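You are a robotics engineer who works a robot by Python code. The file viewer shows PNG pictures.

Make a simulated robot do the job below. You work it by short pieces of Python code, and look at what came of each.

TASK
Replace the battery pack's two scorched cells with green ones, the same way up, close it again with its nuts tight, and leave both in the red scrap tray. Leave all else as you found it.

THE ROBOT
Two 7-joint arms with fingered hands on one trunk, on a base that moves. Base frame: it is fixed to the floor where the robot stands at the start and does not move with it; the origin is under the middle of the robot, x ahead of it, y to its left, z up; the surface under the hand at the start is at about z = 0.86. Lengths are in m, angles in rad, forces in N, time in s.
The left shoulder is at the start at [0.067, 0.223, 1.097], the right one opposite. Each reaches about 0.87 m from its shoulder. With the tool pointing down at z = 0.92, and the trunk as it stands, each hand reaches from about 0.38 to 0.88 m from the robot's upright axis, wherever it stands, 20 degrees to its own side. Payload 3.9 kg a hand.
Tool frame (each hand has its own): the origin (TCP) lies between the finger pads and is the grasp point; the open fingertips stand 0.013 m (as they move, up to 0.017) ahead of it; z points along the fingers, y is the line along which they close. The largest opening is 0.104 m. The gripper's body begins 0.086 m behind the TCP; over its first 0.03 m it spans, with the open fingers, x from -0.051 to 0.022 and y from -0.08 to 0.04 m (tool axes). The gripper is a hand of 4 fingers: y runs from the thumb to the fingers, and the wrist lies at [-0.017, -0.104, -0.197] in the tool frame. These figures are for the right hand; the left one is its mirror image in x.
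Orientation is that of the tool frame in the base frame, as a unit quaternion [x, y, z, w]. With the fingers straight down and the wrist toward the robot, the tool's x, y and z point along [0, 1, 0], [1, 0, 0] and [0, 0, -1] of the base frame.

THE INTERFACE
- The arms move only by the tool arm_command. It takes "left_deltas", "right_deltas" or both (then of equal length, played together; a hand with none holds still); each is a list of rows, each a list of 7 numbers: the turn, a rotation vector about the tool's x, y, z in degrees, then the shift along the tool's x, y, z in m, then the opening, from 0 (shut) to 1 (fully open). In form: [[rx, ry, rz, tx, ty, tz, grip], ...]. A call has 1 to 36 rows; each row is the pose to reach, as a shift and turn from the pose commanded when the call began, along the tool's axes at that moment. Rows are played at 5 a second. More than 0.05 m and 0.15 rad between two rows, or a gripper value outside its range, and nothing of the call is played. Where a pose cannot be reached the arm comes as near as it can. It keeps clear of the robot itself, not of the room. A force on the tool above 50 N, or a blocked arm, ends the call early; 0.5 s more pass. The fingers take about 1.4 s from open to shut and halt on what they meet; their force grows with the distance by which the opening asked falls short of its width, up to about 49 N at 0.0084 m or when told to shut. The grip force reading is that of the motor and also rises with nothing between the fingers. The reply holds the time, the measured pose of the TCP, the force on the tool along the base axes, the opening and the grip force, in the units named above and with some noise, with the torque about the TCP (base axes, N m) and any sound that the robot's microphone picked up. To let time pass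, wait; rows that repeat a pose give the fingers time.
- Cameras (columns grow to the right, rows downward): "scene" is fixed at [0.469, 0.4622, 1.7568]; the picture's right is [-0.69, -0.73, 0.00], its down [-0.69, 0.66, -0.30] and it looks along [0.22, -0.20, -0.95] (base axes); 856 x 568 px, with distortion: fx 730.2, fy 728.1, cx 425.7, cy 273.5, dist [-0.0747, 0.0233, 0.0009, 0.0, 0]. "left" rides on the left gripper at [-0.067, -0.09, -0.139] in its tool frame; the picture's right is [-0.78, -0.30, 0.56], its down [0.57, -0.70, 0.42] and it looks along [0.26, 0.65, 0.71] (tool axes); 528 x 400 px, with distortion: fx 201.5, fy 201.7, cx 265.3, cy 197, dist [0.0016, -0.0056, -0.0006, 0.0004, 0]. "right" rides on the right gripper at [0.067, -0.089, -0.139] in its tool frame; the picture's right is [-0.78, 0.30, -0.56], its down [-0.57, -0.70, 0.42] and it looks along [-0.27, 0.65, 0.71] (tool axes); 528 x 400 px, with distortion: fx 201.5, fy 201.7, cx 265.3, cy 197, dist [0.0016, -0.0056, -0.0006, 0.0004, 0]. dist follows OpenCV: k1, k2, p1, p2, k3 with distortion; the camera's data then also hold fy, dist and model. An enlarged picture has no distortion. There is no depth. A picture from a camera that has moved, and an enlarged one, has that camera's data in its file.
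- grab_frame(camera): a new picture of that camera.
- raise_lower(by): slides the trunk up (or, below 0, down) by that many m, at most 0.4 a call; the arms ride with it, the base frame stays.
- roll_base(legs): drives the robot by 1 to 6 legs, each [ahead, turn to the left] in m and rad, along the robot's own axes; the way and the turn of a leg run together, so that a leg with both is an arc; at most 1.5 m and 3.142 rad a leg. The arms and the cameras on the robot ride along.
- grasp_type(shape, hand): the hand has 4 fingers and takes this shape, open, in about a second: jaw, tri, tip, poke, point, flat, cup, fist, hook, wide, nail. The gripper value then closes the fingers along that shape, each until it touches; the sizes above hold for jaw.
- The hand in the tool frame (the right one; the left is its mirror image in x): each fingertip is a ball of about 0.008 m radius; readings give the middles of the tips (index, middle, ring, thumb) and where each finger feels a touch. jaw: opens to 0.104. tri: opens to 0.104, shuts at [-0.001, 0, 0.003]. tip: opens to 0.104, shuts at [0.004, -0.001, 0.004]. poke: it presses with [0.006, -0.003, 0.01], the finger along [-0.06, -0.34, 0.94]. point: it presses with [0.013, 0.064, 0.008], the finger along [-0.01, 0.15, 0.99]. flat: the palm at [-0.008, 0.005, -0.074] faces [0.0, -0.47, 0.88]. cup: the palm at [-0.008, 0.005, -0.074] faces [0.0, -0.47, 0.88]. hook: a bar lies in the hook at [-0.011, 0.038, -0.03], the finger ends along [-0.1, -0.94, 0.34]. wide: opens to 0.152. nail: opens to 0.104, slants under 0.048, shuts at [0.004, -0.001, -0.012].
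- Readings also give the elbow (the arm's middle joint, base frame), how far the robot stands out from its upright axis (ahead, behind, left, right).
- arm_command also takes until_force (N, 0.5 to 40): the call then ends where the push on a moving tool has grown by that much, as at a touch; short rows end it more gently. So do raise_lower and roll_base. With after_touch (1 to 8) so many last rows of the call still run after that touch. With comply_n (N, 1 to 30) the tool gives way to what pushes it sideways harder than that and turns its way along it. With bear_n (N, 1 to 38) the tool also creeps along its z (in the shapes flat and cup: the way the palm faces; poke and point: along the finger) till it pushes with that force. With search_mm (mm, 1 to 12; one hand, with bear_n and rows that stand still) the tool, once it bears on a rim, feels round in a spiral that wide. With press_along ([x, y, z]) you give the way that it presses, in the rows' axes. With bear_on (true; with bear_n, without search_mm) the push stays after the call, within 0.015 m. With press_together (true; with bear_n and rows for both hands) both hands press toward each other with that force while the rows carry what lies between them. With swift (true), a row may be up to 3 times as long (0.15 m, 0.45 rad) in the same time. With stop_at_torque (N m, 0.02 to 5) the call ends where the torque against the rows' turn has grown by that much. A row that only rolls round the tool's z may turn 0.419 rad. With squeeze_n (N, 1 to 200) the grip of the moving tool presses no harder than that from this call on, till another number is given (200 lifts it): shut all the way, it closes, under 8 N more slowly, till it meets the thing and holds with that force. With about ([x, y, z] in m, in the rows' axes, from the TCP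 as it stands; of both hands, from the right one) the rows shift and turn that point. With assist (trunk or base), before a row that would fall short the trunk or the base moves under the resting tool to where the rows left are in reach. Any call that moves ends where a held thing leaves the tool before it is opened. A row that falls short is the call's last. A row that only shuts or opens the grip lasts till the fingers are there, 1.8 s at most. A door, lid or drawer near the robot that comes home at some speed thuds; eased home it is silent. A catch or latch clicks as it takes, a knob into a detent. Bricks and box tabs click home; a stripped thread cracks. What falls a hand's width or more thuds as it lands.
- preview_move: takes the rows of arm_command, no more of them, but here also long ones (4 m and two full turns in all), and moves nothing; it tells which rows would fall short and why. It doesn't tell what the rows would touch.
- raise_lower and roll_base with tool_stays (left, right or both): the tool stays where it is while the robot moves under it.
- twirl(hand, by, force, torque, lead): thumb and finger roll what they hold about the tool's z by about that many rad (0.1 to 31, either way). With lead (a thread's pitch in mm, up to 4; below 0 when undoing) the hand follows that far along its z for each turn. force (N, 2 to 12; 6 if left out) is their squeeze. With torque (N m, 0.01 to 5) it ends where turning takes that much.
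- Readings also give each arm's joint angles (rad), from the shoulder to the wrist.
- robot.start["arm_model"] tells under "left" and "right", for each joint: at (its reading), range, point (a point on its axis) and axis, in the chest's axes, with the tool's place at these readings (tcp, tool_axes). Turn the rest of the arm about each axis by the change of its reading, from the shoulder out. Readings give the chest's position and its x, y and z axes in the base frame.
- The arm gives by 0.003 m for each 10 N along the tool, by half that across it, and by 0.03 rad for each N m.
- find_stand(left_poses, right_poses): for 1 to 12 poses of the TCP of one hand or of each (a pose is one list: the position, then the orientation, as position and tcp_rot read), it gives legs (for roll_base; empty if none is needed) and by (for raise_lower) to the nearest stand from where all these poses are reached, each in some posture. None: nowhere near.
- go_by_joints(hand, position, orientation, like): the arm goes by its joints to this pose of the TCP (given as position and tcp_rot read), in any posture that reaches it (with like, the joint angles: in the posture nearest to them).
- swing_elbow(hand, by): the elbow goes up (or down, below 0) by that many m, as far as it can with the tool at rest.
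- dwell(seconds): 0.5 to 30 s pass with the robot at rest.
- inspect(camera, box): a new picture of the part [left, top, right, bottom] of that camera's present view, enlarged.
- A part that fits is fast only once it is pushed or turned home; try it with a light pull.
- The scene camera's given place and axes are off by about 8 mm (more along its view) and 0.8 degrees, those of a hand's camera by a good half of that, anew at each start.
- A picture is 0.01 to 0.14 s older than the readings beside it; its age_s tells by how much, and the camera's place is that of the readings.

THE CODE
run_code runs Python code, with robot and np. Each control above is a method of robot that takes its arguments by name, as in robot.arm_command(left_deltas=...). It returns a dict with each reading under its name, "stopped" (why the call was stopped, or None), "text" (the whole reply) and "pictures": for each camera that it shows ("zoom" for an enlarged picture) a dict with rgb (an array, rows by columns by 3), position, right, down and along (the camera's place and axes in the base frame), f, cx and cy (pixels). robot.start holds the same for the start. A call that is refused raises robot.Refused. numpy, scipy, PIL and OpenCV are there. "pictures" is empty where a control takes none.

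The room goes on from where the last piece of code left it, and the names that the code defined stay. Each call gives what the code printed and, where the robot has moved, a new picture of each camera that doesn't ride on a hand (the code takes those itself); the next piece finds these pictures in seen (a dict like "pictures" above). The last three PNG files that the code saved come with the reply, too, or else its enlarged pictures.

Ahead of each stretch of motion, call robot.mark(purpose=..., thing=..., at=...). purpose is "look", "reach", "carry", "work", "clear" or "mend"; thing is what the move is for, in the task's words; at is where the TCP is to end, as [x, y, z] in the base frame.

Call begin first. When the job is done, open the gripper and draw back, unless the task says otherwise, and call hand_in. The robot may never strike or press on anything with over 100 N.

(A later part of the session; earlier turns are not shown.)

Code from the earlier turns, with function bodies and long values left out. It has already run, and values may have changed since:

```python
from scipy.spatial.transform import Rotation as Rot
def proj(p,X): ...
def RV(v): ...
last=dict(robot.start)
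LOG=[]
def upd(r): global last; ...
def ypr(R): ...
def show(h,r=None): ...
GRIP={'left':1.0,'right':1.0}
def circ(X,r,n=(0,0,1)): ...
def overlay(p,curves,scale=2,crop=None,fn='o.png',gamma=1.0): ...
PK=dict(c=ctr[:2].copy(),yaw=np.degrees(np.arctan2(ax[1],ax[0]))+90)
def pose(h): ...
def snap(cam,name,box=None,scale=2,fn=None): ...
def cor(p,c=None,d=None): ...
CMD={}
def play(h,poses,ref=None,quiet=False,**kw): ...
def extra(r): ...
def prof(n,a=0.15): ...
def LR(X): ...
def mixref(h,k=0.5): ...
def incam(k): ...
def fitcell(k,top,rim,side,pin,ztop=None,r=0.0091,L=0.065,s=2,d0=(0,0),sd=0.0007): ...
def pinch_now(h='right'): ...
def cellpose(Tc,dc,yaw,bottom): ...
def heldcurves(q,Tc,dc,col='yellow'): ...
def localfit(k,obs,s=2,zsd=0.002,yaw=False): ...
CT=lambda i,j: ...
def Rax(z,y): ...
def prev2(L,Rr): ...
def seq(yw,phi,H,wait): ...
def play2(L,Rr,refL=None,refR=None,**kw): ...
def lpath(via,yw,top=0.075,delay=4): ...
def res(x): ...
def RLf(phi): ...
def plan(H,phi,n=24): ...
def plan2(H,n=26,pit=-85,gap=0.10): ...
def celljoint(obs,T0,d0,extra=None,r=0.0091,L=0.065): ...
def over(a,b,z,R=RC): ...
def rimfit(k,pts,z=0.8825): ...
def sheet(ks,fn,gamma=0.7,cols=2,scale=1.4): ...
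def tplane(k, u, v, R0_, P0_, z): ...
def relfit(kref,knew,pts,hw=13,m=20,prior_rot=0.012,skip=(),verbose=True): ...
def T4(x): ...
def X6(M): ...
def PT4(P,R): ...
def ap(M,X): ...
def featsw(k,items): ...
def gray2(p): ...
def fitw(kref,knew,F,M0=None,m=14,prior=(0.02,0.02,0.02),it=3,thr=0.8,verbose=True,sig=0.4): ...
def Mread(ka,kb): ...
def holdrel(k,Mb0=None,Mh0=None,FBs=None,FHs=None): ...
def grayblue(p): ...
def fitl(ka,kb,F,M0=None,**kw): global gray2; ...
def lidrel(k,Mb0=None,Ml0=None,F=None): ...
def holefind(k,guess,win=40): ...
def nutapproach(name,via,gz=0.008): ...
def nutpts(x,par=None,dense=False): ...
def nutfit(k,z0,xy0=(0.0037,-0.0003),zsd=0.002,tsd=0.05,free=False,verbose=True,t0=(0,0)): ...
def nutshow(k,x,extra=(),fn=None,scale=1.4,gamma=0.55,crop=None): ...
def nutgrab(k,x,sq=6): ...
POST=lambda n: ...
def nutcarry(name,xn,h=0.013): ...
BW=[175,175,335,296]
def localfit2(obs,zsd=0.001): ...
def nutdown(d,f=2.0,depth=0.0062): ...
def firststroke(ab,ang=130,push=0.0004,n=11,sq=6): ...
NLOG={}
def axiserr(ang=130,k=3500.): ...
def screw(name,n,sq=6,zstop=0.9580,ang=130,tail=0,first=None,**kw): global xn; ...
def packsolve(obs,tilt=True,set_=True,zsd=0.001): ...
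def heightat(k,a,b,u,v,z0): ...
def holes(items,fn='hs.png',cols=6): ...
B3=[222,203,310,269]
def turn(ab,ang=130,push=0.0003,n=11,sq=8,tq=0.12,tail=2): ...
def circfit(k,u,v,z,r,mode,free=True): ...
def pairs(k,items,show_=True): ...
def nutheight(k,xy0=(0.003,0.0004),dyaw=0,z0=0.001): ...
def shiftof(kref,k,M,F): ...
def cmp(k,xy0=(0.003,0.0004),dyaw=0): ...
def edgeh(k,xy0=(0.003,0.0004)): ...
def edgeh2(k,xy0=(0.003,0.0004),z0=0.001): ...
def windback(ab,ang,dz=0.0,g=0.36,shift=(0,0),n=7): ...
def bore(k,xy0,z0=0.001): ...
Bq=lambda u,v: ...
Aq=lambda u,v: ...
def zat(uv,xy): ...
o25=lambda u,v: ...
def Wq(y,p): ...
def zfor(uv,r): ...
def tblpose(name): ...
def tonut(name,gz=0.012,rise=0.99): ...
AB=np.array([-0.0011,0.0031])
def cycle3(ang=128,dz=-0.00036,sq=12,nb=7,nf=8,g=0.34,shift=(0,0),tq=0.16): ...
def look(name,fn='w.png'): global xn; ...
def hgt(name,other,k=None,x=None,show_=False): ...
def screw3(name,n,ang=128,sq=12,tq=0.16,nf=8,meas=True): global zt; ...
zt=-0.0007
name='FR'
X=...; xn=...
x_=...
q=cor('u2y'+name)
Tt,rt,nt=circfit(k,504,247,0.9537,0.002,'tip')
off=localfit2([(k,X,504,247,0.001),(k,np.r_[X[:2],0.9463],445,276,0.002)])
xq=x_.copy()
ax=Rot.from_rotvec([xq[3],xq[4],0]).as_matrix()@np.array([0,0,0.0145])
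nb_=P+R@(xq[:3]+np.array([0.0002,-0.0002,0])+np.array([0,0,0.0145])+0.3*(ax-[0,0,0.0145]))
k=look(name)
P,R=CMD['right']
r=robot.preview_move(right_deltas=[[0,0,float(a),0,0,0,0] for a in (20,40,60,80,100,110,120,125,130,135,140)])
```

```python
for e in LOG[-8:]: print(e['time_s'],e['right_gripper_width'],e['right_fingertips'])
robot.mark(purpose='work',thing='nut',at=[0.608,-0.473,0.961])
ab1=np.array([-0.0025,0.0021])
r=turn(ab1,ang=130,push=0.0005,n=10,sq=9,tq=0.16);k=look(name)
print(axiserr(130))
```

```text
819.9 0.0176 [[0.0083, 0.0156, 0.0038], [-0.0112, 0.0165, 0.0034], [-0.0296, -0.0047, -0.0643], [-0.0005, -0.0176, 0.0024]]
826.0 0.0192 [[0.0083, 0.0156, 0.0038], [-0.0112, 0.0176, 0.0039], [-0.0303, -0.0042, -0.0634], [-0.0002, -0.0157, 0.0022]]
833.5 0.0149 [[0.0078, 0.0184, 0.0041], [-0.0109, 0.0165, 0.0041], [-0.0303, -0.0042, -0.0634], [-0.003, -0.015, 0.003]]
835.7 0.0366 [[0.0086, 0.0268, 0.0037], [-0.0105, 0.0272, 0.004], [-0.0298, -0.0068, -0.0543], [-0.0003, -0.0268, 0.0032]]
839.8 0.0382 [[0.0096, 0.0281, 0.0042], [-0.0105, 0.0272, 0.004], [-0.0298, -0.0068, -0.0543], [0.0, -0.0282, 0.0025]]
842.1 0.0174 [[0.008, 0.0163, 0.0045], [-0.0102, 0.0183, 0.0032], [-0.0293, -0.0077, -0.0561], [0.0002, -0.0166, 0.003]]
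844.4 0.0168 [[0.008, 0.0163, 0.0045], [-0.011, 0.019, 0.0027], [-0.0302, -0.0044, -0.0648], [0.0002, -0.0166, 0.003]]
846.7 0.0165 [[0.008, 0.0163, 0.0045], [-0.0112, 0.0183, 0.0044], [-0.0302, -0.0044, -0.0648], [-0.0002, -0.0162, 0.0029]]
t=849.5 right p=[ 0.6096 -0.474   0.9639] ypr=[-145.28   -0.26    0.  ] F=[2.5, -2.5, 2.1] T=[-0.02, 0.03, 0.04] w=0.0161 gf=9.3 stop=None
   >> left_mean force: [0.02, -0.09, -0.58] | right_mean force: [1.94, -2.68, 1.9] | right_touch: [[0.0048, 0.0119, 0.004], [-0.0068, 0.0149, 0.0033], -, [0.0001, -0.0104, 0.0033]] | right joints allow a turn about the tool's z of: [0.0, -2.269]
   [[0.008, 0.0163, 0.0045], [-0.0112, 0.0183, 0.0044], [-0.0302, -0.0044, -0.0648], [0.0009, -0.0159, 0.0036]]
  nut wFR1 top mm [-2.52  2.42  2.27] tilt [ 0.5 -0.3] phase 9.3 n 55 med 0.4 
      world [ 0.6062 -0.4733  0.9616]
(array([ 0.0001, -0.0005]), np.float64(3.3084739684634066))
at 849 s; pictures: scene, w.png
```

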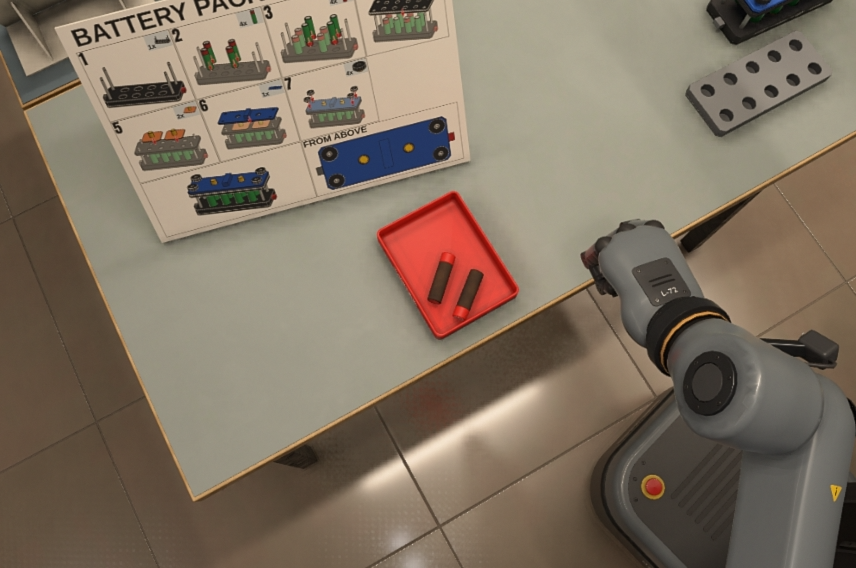

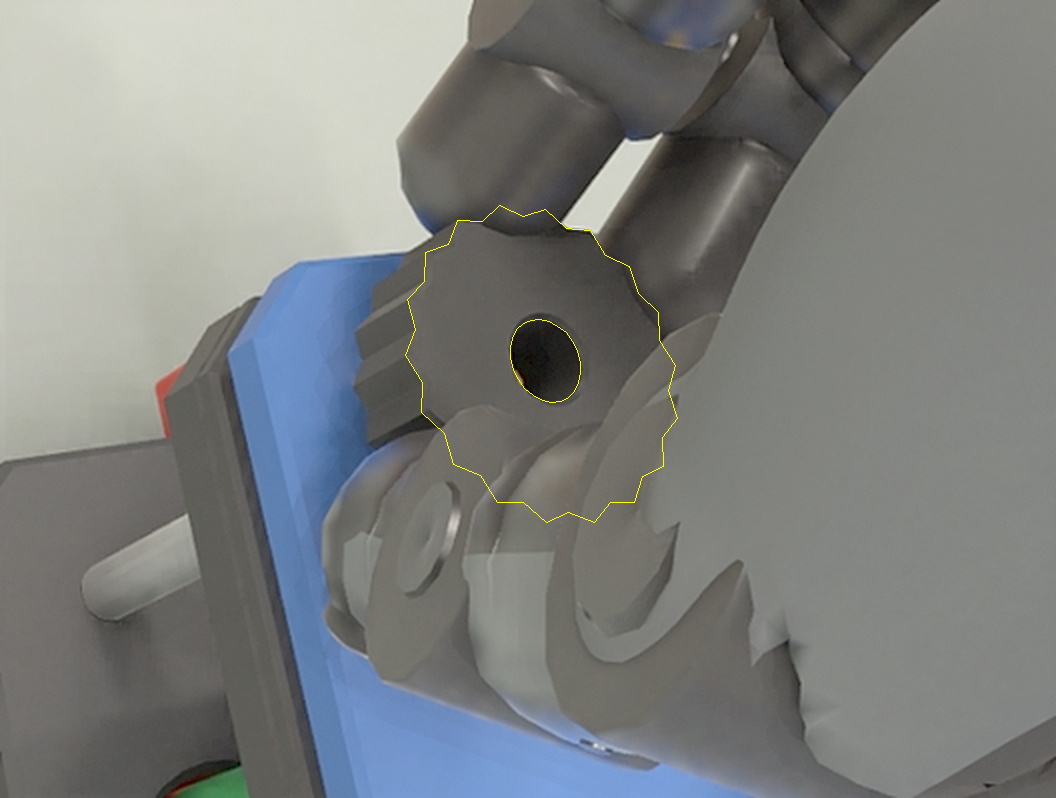

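```python
def cycle4(ang=128,dz=-0.00036,sq=12,nb=7,nf=8,g=0.31,shift=(0,0),tq=0.16,oy=0.0033,fwd=None):
    P,R=CMD['right'];s=R.T@np.array([shift[0],shift[1],dz]);fwd=ang if fwd is None else fwd
    def row(a,o,gg):
        v=s+RV([0,0,a])@np.array([0,o,0]);return [0,0,float(a),*map(float,v),float(gg)]
    rows=[[0,0,0,0,0,0,g],row(-4.0,oy,g)]+[row(-4-(ang-4)*t,oy,g) for t in prof(nb)]
    rows+=[row(-ang,0,0.2),row(-ang,0,0.0)]+[row(-ang+fwd*t,0,0.0) for t in prof(nf)]
    ab=np.array([AB[0],AB[1],0.0])
    r=upd(robot.arm_command(right_deltas=rows,about=list(map(float,ab)),squeeze_n=sq,stop_at_torque=tq));GRIP['right']=0.0
    R2=R@RV([0,0,fwd-ang]);CMD['right']=(P+R@ab+R@s-R2@ab,R2) if not r['stopped'] else pose('right');show('right');return r
def screw4(name,n,ang=128,sq=12,tq=0.16,nf=8,e0=None,dz0=None):
    global zt
    for i in range(n):
        P,R=pose('right');e,f=axiserr(ang);e=e*(0 if f<1.3 else 0.85 if f<3.5 else 1.2)
        dz=-0.00035
        if i==0 and e0 is not None: e=np.array(e0)
        if i==0 and dz0 is not None: dz=dz0
        dz=max(dz,0.9596-P[2]);dz=min(dz,0.0005)
        r=cycle4(ang,dz,sq,shift=e,tq=tq,nf=nf);k=look(name,fn=None);NST[name]=NST.get(name,1)+1
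        print('      stroke',NST[name],'shifted',np.round(e*1000,1),round(dz*1000,1),'angle on pack',round((np.degrees(xn[5])-ypr(pose('right')[1])[0]+PK['yaw'])%20,1),last.get('sound'))
        if r['stopped'] or np.linalg.norm(xn[:2]-AB)>0.004: break
    nutshow(k,xn,fn='w.png',scale=2);return r
NST={}
P,R=CMD['right'];e0=(R@np.r_[ab1-AB,0])[:2]+np.array([0.0003,-0.0006]);print(e0)
r=screw4(name,1,ang=128,e0=e0,dz0=-0.0015)
print(r['text'][-600:])
```

```text
[0.0003 0.0011]
t=855.3 right p=[ 0.6113 -0.4722  0.9609] ypr=[-145.44   -0.21   -0.15] F=[1.2, -2.4, -0.4] T=[-0.04, 0.01, 0.06] w=0.0182 gf=12.1 stop=None
  nut wFR2 top mm [-1.07  3.56 -0.7 ] tilt [0.8 0.4] phase 19.5 n 61 med 0.47 
      world [ 0.6078 -0.4733  0.9616]
      stroke 2 shifted [0.3 1.1] -1.5 angle on pack 8.8 None
 0.0183, 0.0044], [-0.0296, -0.0044, -0.0642], [-0.001, -0.0135, 0.0023]]
right_touch: [[0.0057, 0.0148, 0.0038], [-0.0082, 0.0136, 0.004], -, [0.0015, -0.0085, 0.0022]]
right_joint angles: [1.602, 0.86, -1.773, 0.316, -1.621, 2.018, -0.984]
right_elbow: [0.3514, -0.3404, 1.1619]
right joints allow a turn about the tool's z of: [0.0, -2.269]
trunk travel left (down, up): [-0.554, 0.386]
robot x, y, heading: [0.0012, 0.0004, -0.005]
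stands out: [0.755, 0.238, 0.573, 0.514]
chest position: [-0.0001, 0.0, 1.1013]
chest axes: [[1.0, -0.0007, -0.0004], [0.0007, 1.0, 0.0004], [0.0004, -0.0004, 1.0]]
at 855 s; pictures: scene, w.png
```

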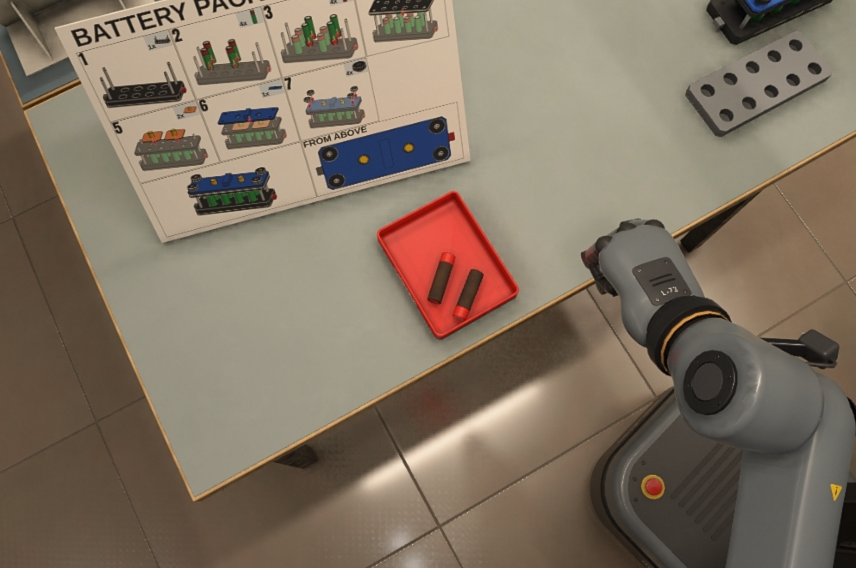

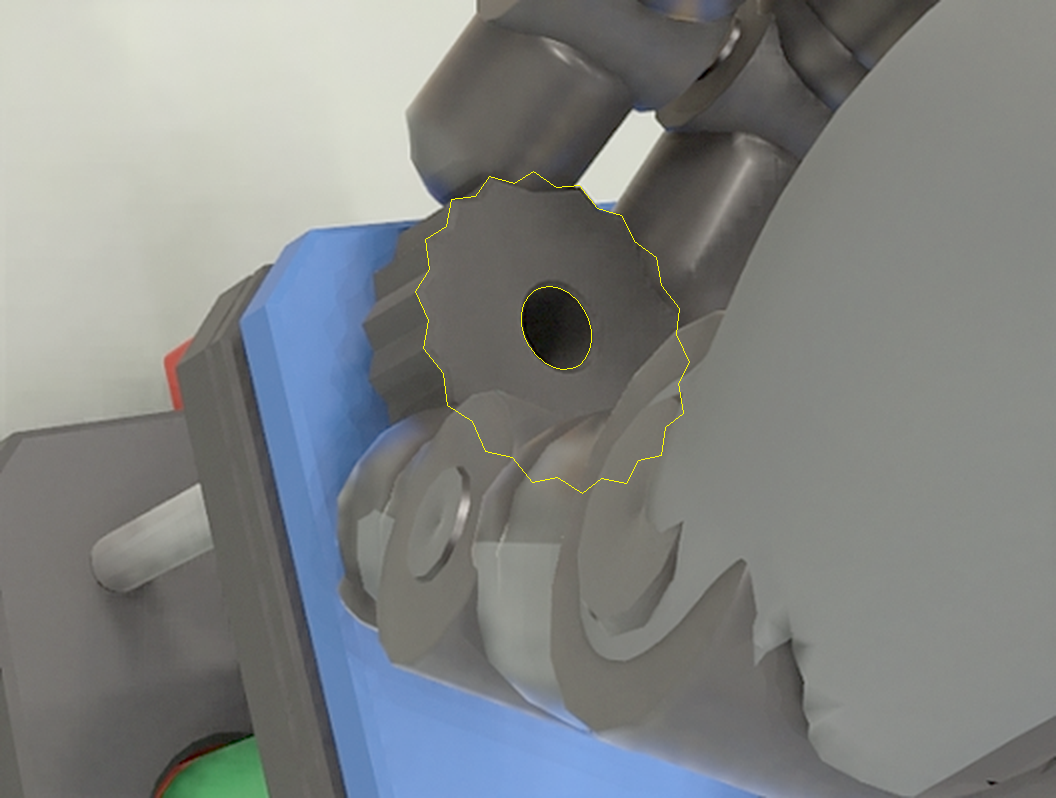

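```python
r=screw4(name,4,ang=128,dz0=0.0)
```

```text
t=861.0 right p=[ 0.6102 -0.4727  0.9621] ypr=[-145.28    0.16    0.3 ] F=[-1.8, -1.1, -0.3] T=[0.0, 0.03, 0.03] w=0.0209 gf=7.9 stop=None
  nut wFR3 top mm [-1.29  2.16  0.57] tilt [ 0.1 -0.2] phase 5.1 n 57 med 0.3 
      world [ 0.6077 -0.4729  0.9615]
      stroke 3 shifted [ 0.  -0.4] 0.0 angle on pack 14.2 None
t=866.5 right p=[ 0.6108 -0.4735  0.9615] ypr=[-145.54    0.01    0.26] F=[-1.1, -2.1, 0.4] T=[0.0, 0.03, 0.05] w=0.0192 gf=12.4 stop=None
  nut wFR4 top mm [-2.43  2.3   0.44] tilt [ 0.5 -0.1] phase 6.5 n 59 med 0.44 
      world [ 0.6075 -0.4728  0.9611]
      stroke 4 shifted [-0.3 -0. ] -0.3 angle on pack 15.9 None
t=872.1 right p=[ 0.6099 -0.4715  0.9623] ypr=[-145.28    0.11    0.2 ] F=[-0.1, 0.2, 0.4] T=[-0.03, 0.0, 0.03] w=0.0207 gf=8.6 stop=None
  nut wFR5 top mm [-1.58  3.3   0.76] tilt [ 0.2 -0.6] phase 10.1 n 58 med 0.45 
      world [ 0.6063 -0.4721  0.9615]
      stroke 5 shifted [-0.3 -0.2] -0.3 angle on pack 19.2 None
t=877.6 right p=[ 0.6102 -0.4717  0.9624] ypr=[-145.03    0.11    0.2 ] F=[-0.1, 0.8, -0.8] T=[0.01, -0.03, 0.01] w=0.0198 gf=7.9 stop=None
  nut wFR6 top mm [-1.8   3.3   1.18] tilt [ 0.3 -0.3] phase 15.7 n 54 med 0.37 
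      world [ 0.6065 -0.4721  0.9612]
      stroke 6 shifted [-0.  0.] -0.3 angle on pack 4.6 None
at 878 s; pictures: scene, w.png
```

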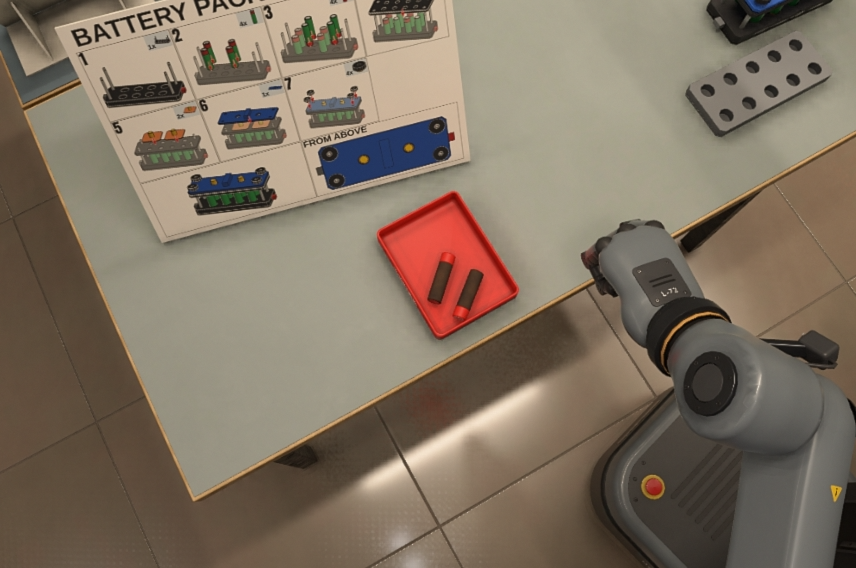

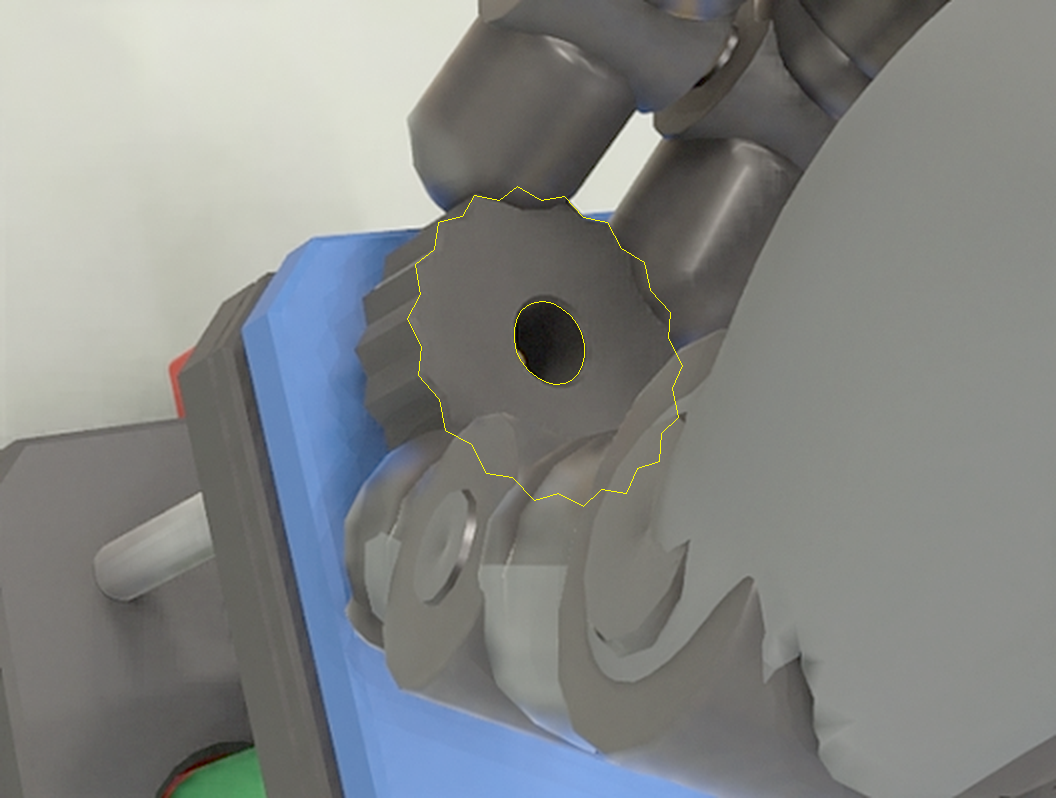

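```python
r=screw4(name,5,ang=128,dz0=-0.0005)
```

```text
t=883.3 right p=[ 0.6096 -0.4714  0.962 ] ypr=[-145.54   -0.2     0.11] F=[-0.6, 1.1, -0.8] T=[-0.01, 0.01, 0.04] w=0.0193 gf=11.9 stop=None
  nut wFR7 top mm [-0.96  2.75  0.96] tilt [0.2 0. ] phase 1.5 n 58 med 0.46 
      world [ 0.6068 -0.4722  0.961 ]
      stroke 7 shifted [0. 0.] -0.5 angle on pack 10.9 None
t=888.9 right p=[ 0.6106 -0.4719  0.9605] ypr=[-145.44   -0.05    0.15] F=[1.7, 1.3, 0.2] T=[-0.03, -0.03, 0.05] w=0.0214 gf=11.9 stop=None
  nut wFR8 top mm [-1.38  3.22  0.24] tilt [ 0.4 -0.2] phase 6.7 n 55 med 0.28 
      world [ 0.6072 -0.4726  0.9603]
      stroke 8 shifted [-0.  0.] -0.3 angle on pack 16.0 None
t=894.5 right p=[ 0.6103 -0.473   0.959 ] ypr=[-145.79    0.06    0.36] F=[1.3, -4.2, 0.6] T=[-0.03, 0.04, 0.04] w=0.0193 gf=11.9 stop=None
  nut wFR9 top mm [-2.03  2.86 -0.13] tilt [ 0.2 -0.2] phase 11.8 n 58 med 0.48 
      world [ 0.6068 -0.4729  0.9591]
      stroke 9 shifted [0.3 0.1] -0.3 angle on pack 1.5 None
t=900.3 right p=[ 0.61   -0.4713  0.9615] ypr=[-145.28   -0.04    0.41] F=[-1.5, -1.2, 0.8] T=[0.01, -0.01, 0.01] w=0.018 gf=12.0 stop=None
  nut wFR10 top mm [-1.34  2.37  1.9 ] tilt [ 0.4 -0.3] phase 17.4 n 49 med 0.36 
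      world [ 0.6073 -0.4716  0.9596]
      stroke 10 shifted [-0.1 -0.8] 0.5 angle on pack 6.6 None
t=906.0 right p=[ 0.6105 -0.4717  0.9602] ypr=[-145.28   -0.     -0.26] F=[-2.0, 2.0, 1.0] T=[-0.02, 0.0, 0.04] w=0.0206 gf=8.6 stop=None
  nut wFR11 top mm [-0.84  2.69  1.31] tilt [0.2 0.3] phase 2.4 n 55 med 0.3 
      world [ 0.6078 -0.4725  0.9589]
      stroke 11 shifted [-0.3 -0.1] -0.3 angle on pack 11.5 None
at 906 s; pictures: scene, w.png
```

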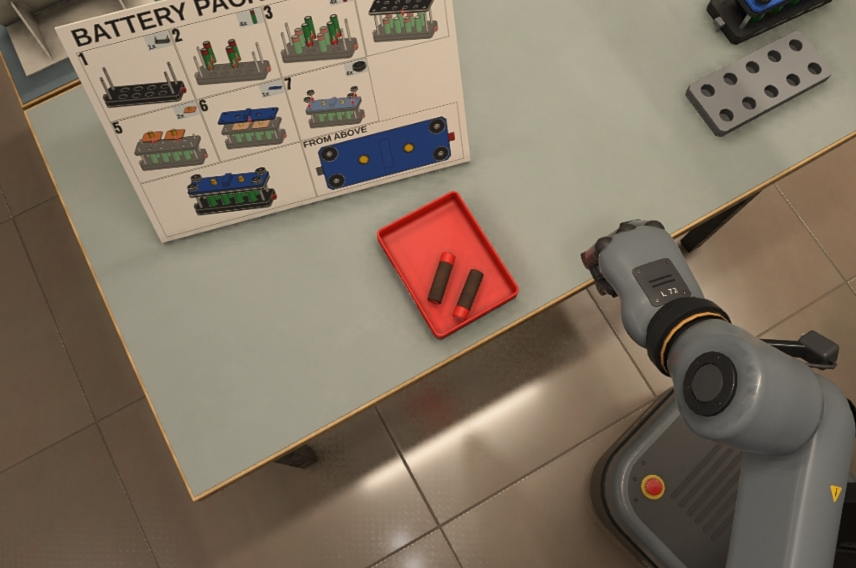

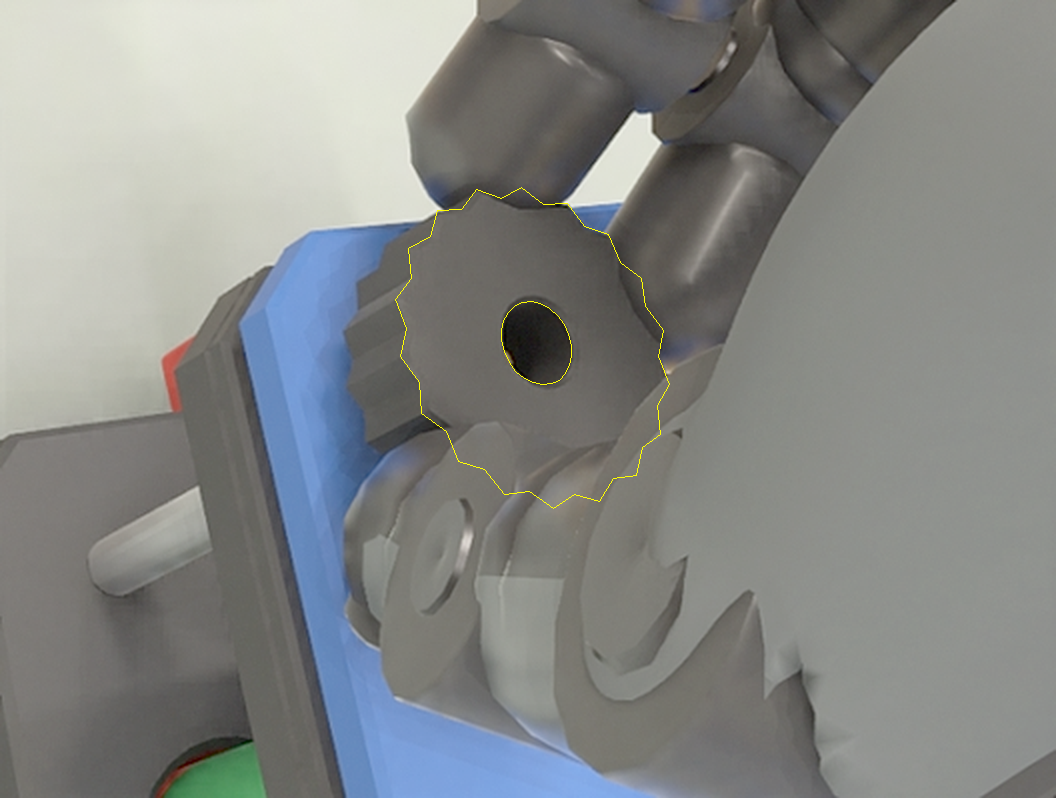

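```python
r=screw4(name,2,ang=128,sq=16,nf=14,dz0=0.0);extra(r)
```

```text
t=912.1 right p=[ 0.609  -0.4742  0.9589] ypr=[-103.09   -0.21    0.14] F=[0.1, -3.9, -0.5] T=[-0.03, 0.04, 0.1] w=0.0187 gf=15.7 stop=stopped in row 21 (right hand): the torque grew by the amount asked; the commanded pose is now the measured one
  nut wFR12 top mm [-5.73  3.19 -0.03] tilt [ 2.1 -1.8] phase 14.5 n 14 med 0.6 
      world [ 0.6027 -0.476   0.9589]
      stroke 12 shifted [-0.1  0.4] 0.0 angle on pack 1.5 None
   >> right_touch: [[0.0029, 0.0085, 0.0034], [-0.011, 0.0143, 0.0032], -, [0.0005, -0.0077, 0.0019]] | right joints allow a turn about the tool's z of: [0.698, -1.571] | stopped in row 21 (right hand): the torque grew by the amount asked; the commanded pose is now the measured one
at 912 s; pictures: scene, w.png
```

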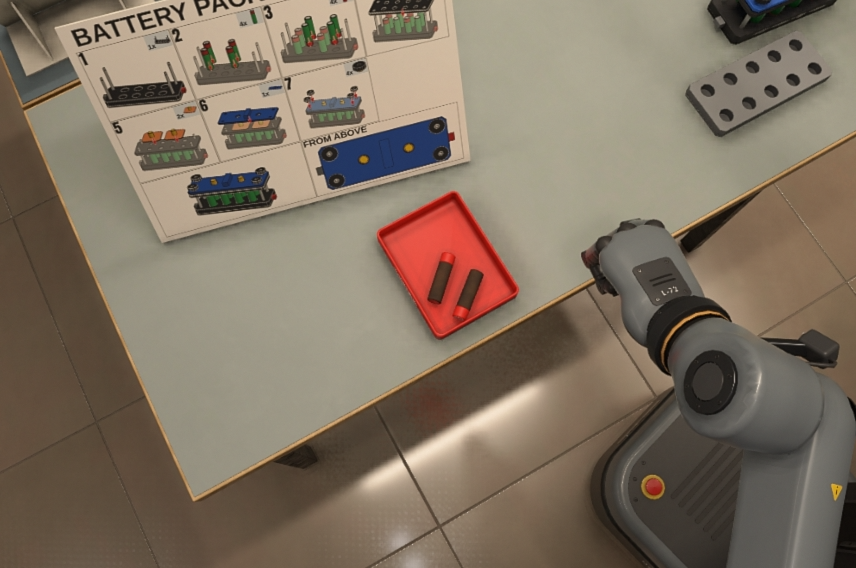

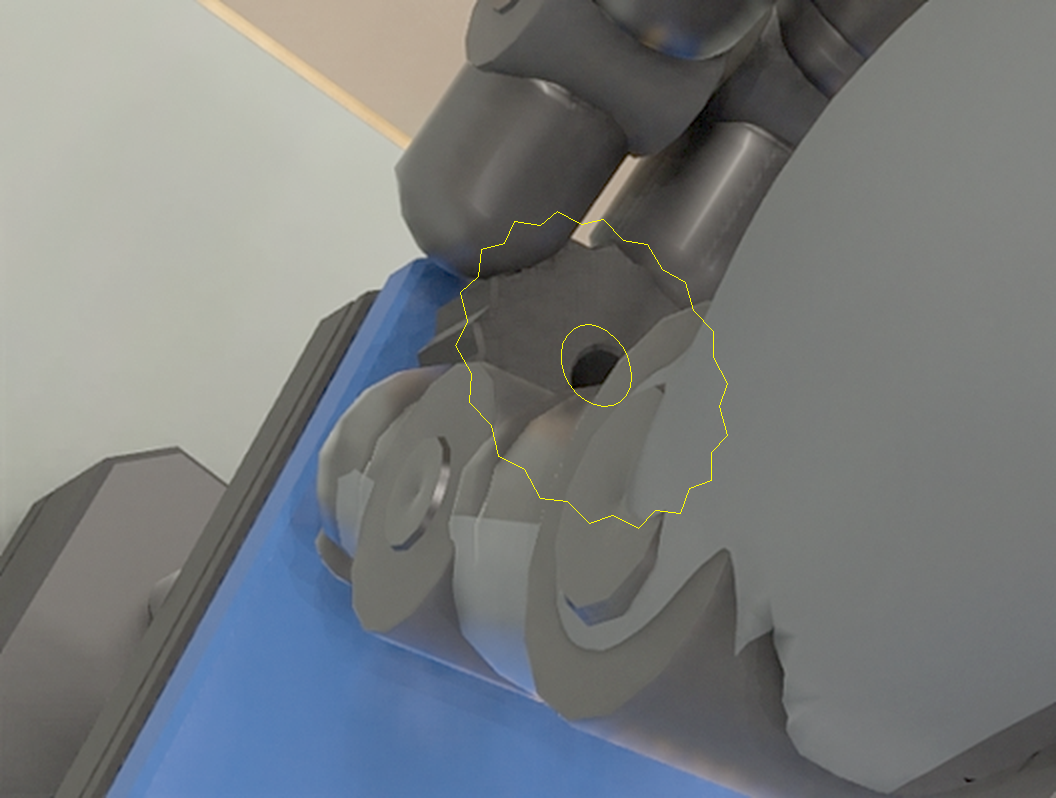

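```python
snap('right','y0',box=None,scale=2);snap('right','y1',box=BW,scale=None);snap('left','y2',box=[360,0,480,91],scale=None)
q=cor('y0');cs=[(q,POST(n)+[0,0,0.006],'yellow') for n in('NL','NR','FR','FL')]
overlay(q,cs,scale=2,fn='a.png',gamma=0.7);q=cor('y1');overlay(q,[(q,POST(n)+[0,0,0.006],'yellow') for n in('NL','NR','FR','FL')],scale=2,fn='b.png',gamma=0.6)
q=cor('y2');overlay(q,[(q,POST(n)+[0,0,0.006],'yellow') for n in('NL','NR','FR','FL')],scale=2,fn='c.png',gamma=0.8)
print(last['right_fingertips'],last['right_ft_force'],last['right_wrist_torque'])
```

```text
[[0.008, 0.013, 0.0036], [-0.011, 0.0194, 0.0041], [-0.0307, -0.0042, -0.064], [0.0037, -0.0136, 0.0017]] [0.1, -3.9, -0.5] [-0.03, 0.04, 0.1]
at 912 s; pictures: a.png, b.png, c.png
```

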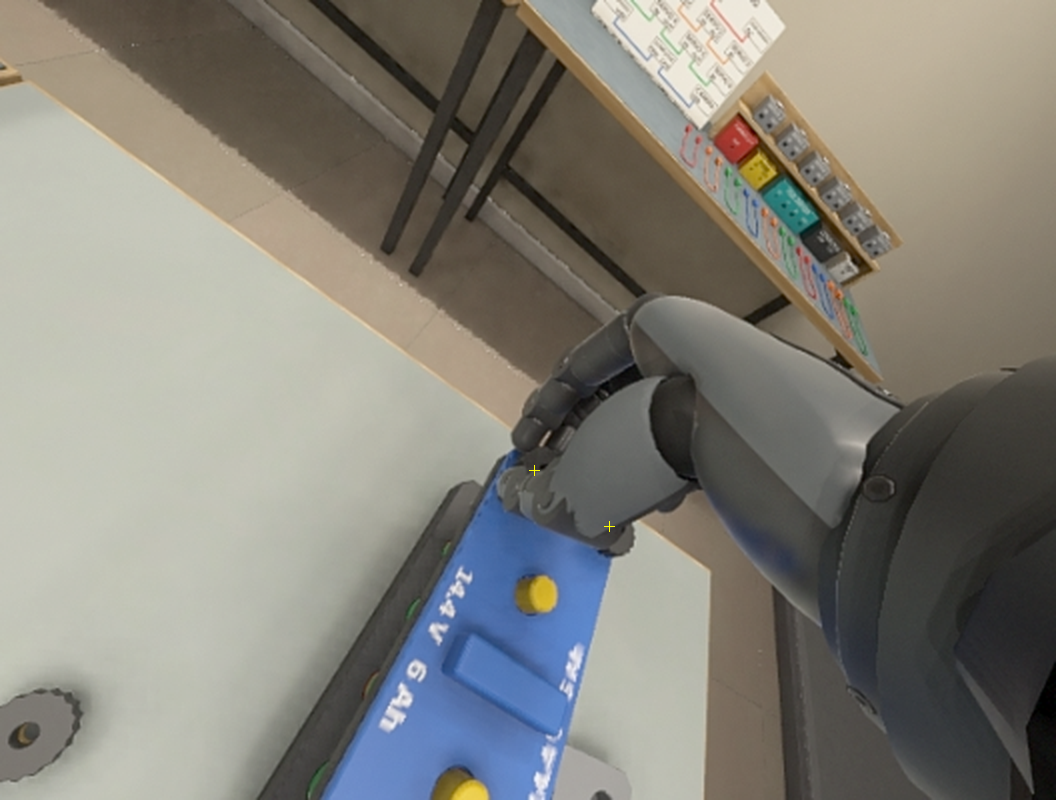

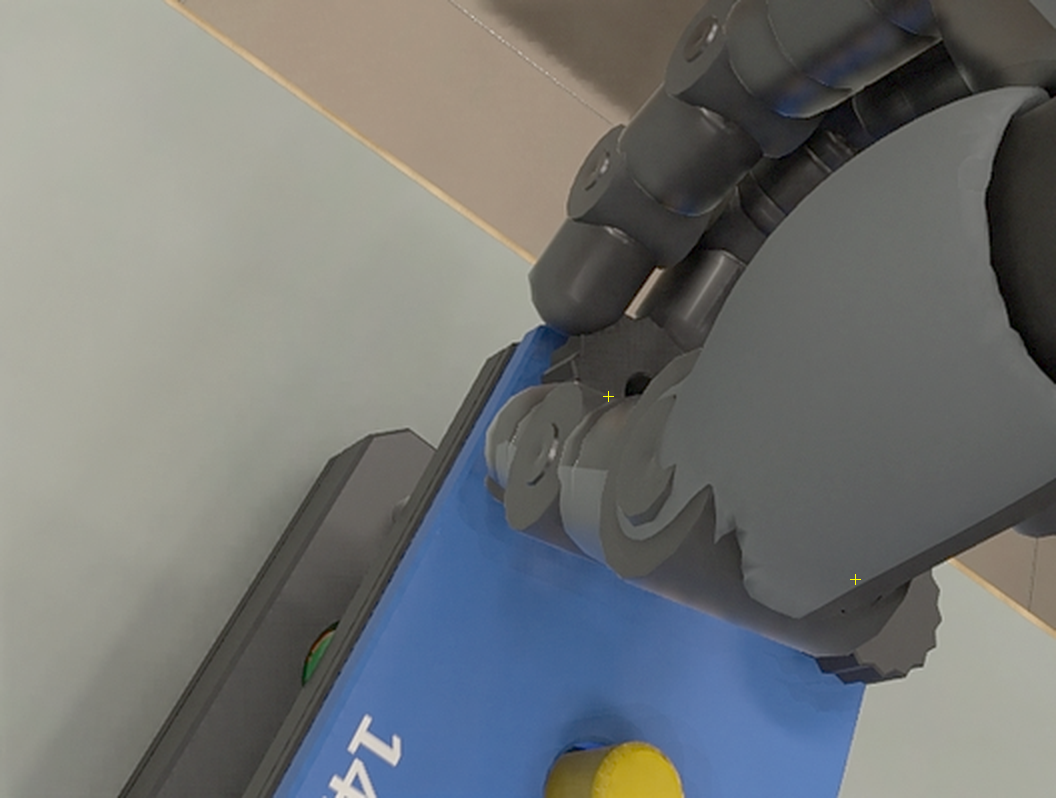

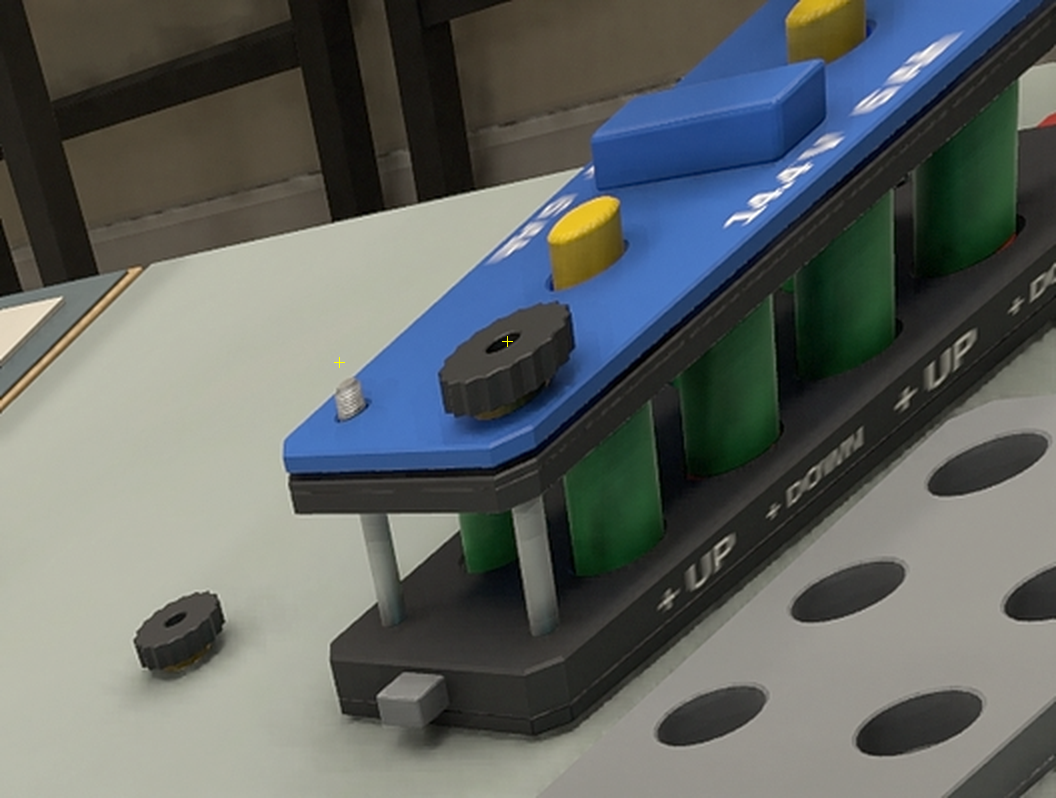

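```python
import re
for e in LOG:
    t=e.get('text','')
    if 'roll' in t or 'torque grew' in t or 'click' in t or 'crack' in t:
        ls=[l for l in t.split('\n') if re.search('roll|grew|click|crack|sound|heard',l)]
        print(e['time_s'],e.get('right_wrist_torque'),e.get('right_ft_force'),' | '.join(ls)[:260])
```

```text
35.5 [0.03, 0.0, 0.0] [0.6, -0.4, 0.9] fingers rolled: -1.606
739.4 [0.0, 0.01, 0.07] [3.4, -3.5, 0.3] stopped in row 11 (right hand): the torque grew by the amount asked; the commanded pose is now the measured one
747.8 [0.0, -0.03, 0.17] [0.5, 2.4, -1.1] stopped in row 6 (right hand): the torque grew by the amount asked; the commanded pose is now the measured one
833.5 [-0.03, -0.01, 0.21] [-3.0, 1.4, 1.4] stopped in row 21 (right hand): the torque grew by the amount asked; the commanded pose is now the measured one
912.1 [-0.03, 0.04, 0.1] [0.1, -3.9, -0.5] stopped in row 21 (right hand): the torque grew by the amount asked; the commanded pose is now the measured one
at 912 s; pictures: none, as the robot has not moved
```

```python
for e in LOG:
    if 20<e['time_s']<100: print(e['time_s'],np.round(e['right_position'],4),round(ypr(Rot.from_quat(e['right_tcp_rot']).as_matrix())[0],1),e.get('right_wrist_torque'),e.get('right_ft_force'),e['right_gripper_width'],e['right_gripper_force'],e.get('stopped'))
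print([e['text'] for e in LOG if e['time_s']==35.5][0][:700])
```

```text
35.5 [ 0.6059 -0.4747  0.9596] -87.2 [0.03, 0.0, 0.0] [0.6, -0.4, 0.9] 0.0433 0.1 None
37.6 [ 0.6062 -0.4724  0.957 ] -140.3 [0.02, 0.01, 0.01] [-0.4, 0.5, 0.3] 0.0334 0.2 None
39.4 [ 0.605  -0.47    0.9571] -139.6 [-0.17, -0.24, -0.02] [4.2, -1.4, 15.5] 0.0102 7.6 None
40.0 [ 0.6047 -0.4703  0.9569] -139.6 [0.14, 0.09, -0.02] [0.5, -1.5, 1.4] 0.0111 7.6 None
41.7 [ 0.6032 -0.4705  0.9561] -139.6 [0.0, -0.11, -0.04] [0.2, -0.7, 5.3] 0.0197 0.1 None
42.8 [ 0.6073 -0.4717  0.9588] -140.3 [0.0, 0.0, -0.02] [-1.8, -0.6, 1.5] 0.0181 6.1 None
46.9 [ 0.6081 -0.477   0.9589] -20.1 [0.0, -0.01, -0.03] [-0.4, -0.2, -1.2] 0.0176 2.8 None
53.6 [ 0.608  -0.476   0.9602] -19.7 [0.01, 0.0, -0.01] [-1.9, 2.2, 0.5] 0.0229 6.0 None
59.9 [ 0.6084 -0.4784  0.96  ] -20.0 [-0.02, 0.04, 0.0] [-1.8, 0.1, 1.9] 0.0222 6.2 None
66.0 [ 0.609  -0.4764  0.9587] -20.0 [0.03, 0.01, -0.02] [-2.6, 0.1, 0.3] 0.0217 4.9 None
67.0 [ 0.6101 -0.4761  0.9615] -20.1 [0.01, -0.03, -0.03] [-2.9, 0.8, -2.8] 0.0204 6.2 None
72.2 [ 0.6103 -0.4773  0.9623] -15.0 [0.02, 0.02, -0.04] [-0.8, -1.1, -0.5] 0.0218 6.1 None
78.9 [ 0.61   -0.4771  0.9626] -15.0 [-0.01, 0.01, -0.02] [-0.4, -2.4, 0.5] 0.0229 6.2 None
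85.2 [ 0.6099 -0.4783  0.9646] -15.0 [-0.04, -0.01, -0.01] [-1.4, -2.5, 1.0] 0.0239 5.7 None
92.1 [ 0.6091 -0.4777  0.9629] -15.1 [0.02, 0.01, -0.04] [0.8, -2.7, -3.1] 0.0218 5.7 None
99.3 [ 0.6091 -0.4776  0.9639] -15.1 [0.0, 0.03, -0.03] [1.2, -2.4, -1.8] 0.0205 5.6 None
time_s: 35.5
left_position: [0.4037, 0.4526, 1.0328]
left_tcp_rot: [0.707, 0.707, -0.001, 0.001]
left_ft_force: [-0.3, 0.5, -0.4]
left_mean force: [-0.02, 0.03, -0.14]
left_wrist_torque: [0.01, -0.05, -0.03]
left_gripper_width: 0.1034
left_gripper_force: 0.0
left_shape: jaw
left_fingertips: [[-0.0119, 0.0588, 0.0031], [0.0109, 0.0602, 0.0043], [0.0352, 0.0594, -0.0005], [-0.0008, -0.0598, 0.0008]]
left_joint angles: [-0.127, 1.038, 0.81, 2.314, 1.293, -1.791, 0.304]
left_elbow: [0.0645, 0.4804, 0.9692]
right_position: [0.6059, -0.4747, 0.9596]
right_tcp_rot: [1.0, 0.024, -0.003, 0.005]
right_ft_force: [0.6, -0.4, 0.9]
right_mean force: [0.16, 0.29, 0.15]
right_wrist_torque: [0.03, 0.0, 0.0]
at 912 s; pictures: none, as the robot has not moved
```

```python
P,R=CMD['right'];robot.mark(purpose='clear',thing='nut',at=[float(P[0]),float(P[1]),0.99])
r=play('right',[(P,R,0.38)],ref=(P,R))
snap('right','y3',box=B3,scale=None);xn=nutfit('y3',0.0,xy0=(-0.0065,0.002),zsd=0.002);nutshow('y3',xn,fn='w.png',scale=2)
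P,R=pose('right');print(P+R@xn[:3],(np.degrees(xn[5])-ypr(R)[0])%20)
snap('right','y4',box=None,scale=2);q=cor('y4');overlay(q,[(q,POST(n)+[0,0,0.006],'yellow') for n in('NL','NR','FR','FL')],scale=2,fn='a.png',gamma=0.7)
```

```text
t=913.6 right p=[ 0.6091 -0.4727  0.9598] ypr=[-103.21   -0.1     0.13] F=[-0.8, 0.9, 0.8] T=[-0.01, -0.04, 0.01] w=0.04 gf=0.0 stop=None
   >> left_mean force: [-0.08, -0.09, -0.06] | right_mean force: [0.34, -1.12, 0.12] | right joints allow a turn about the tool's z of: [0.698, -1.571]
  nut y3 top mm [-6.5   2.82  1.22] tilt [0.3 0. ] phase 12.5 n 71 med 0.26 
[ 0.6021 -0.474   0.9586] 15.72531109747652
at 914 s; pictures: scene, w.png, y4.png, a.png
```

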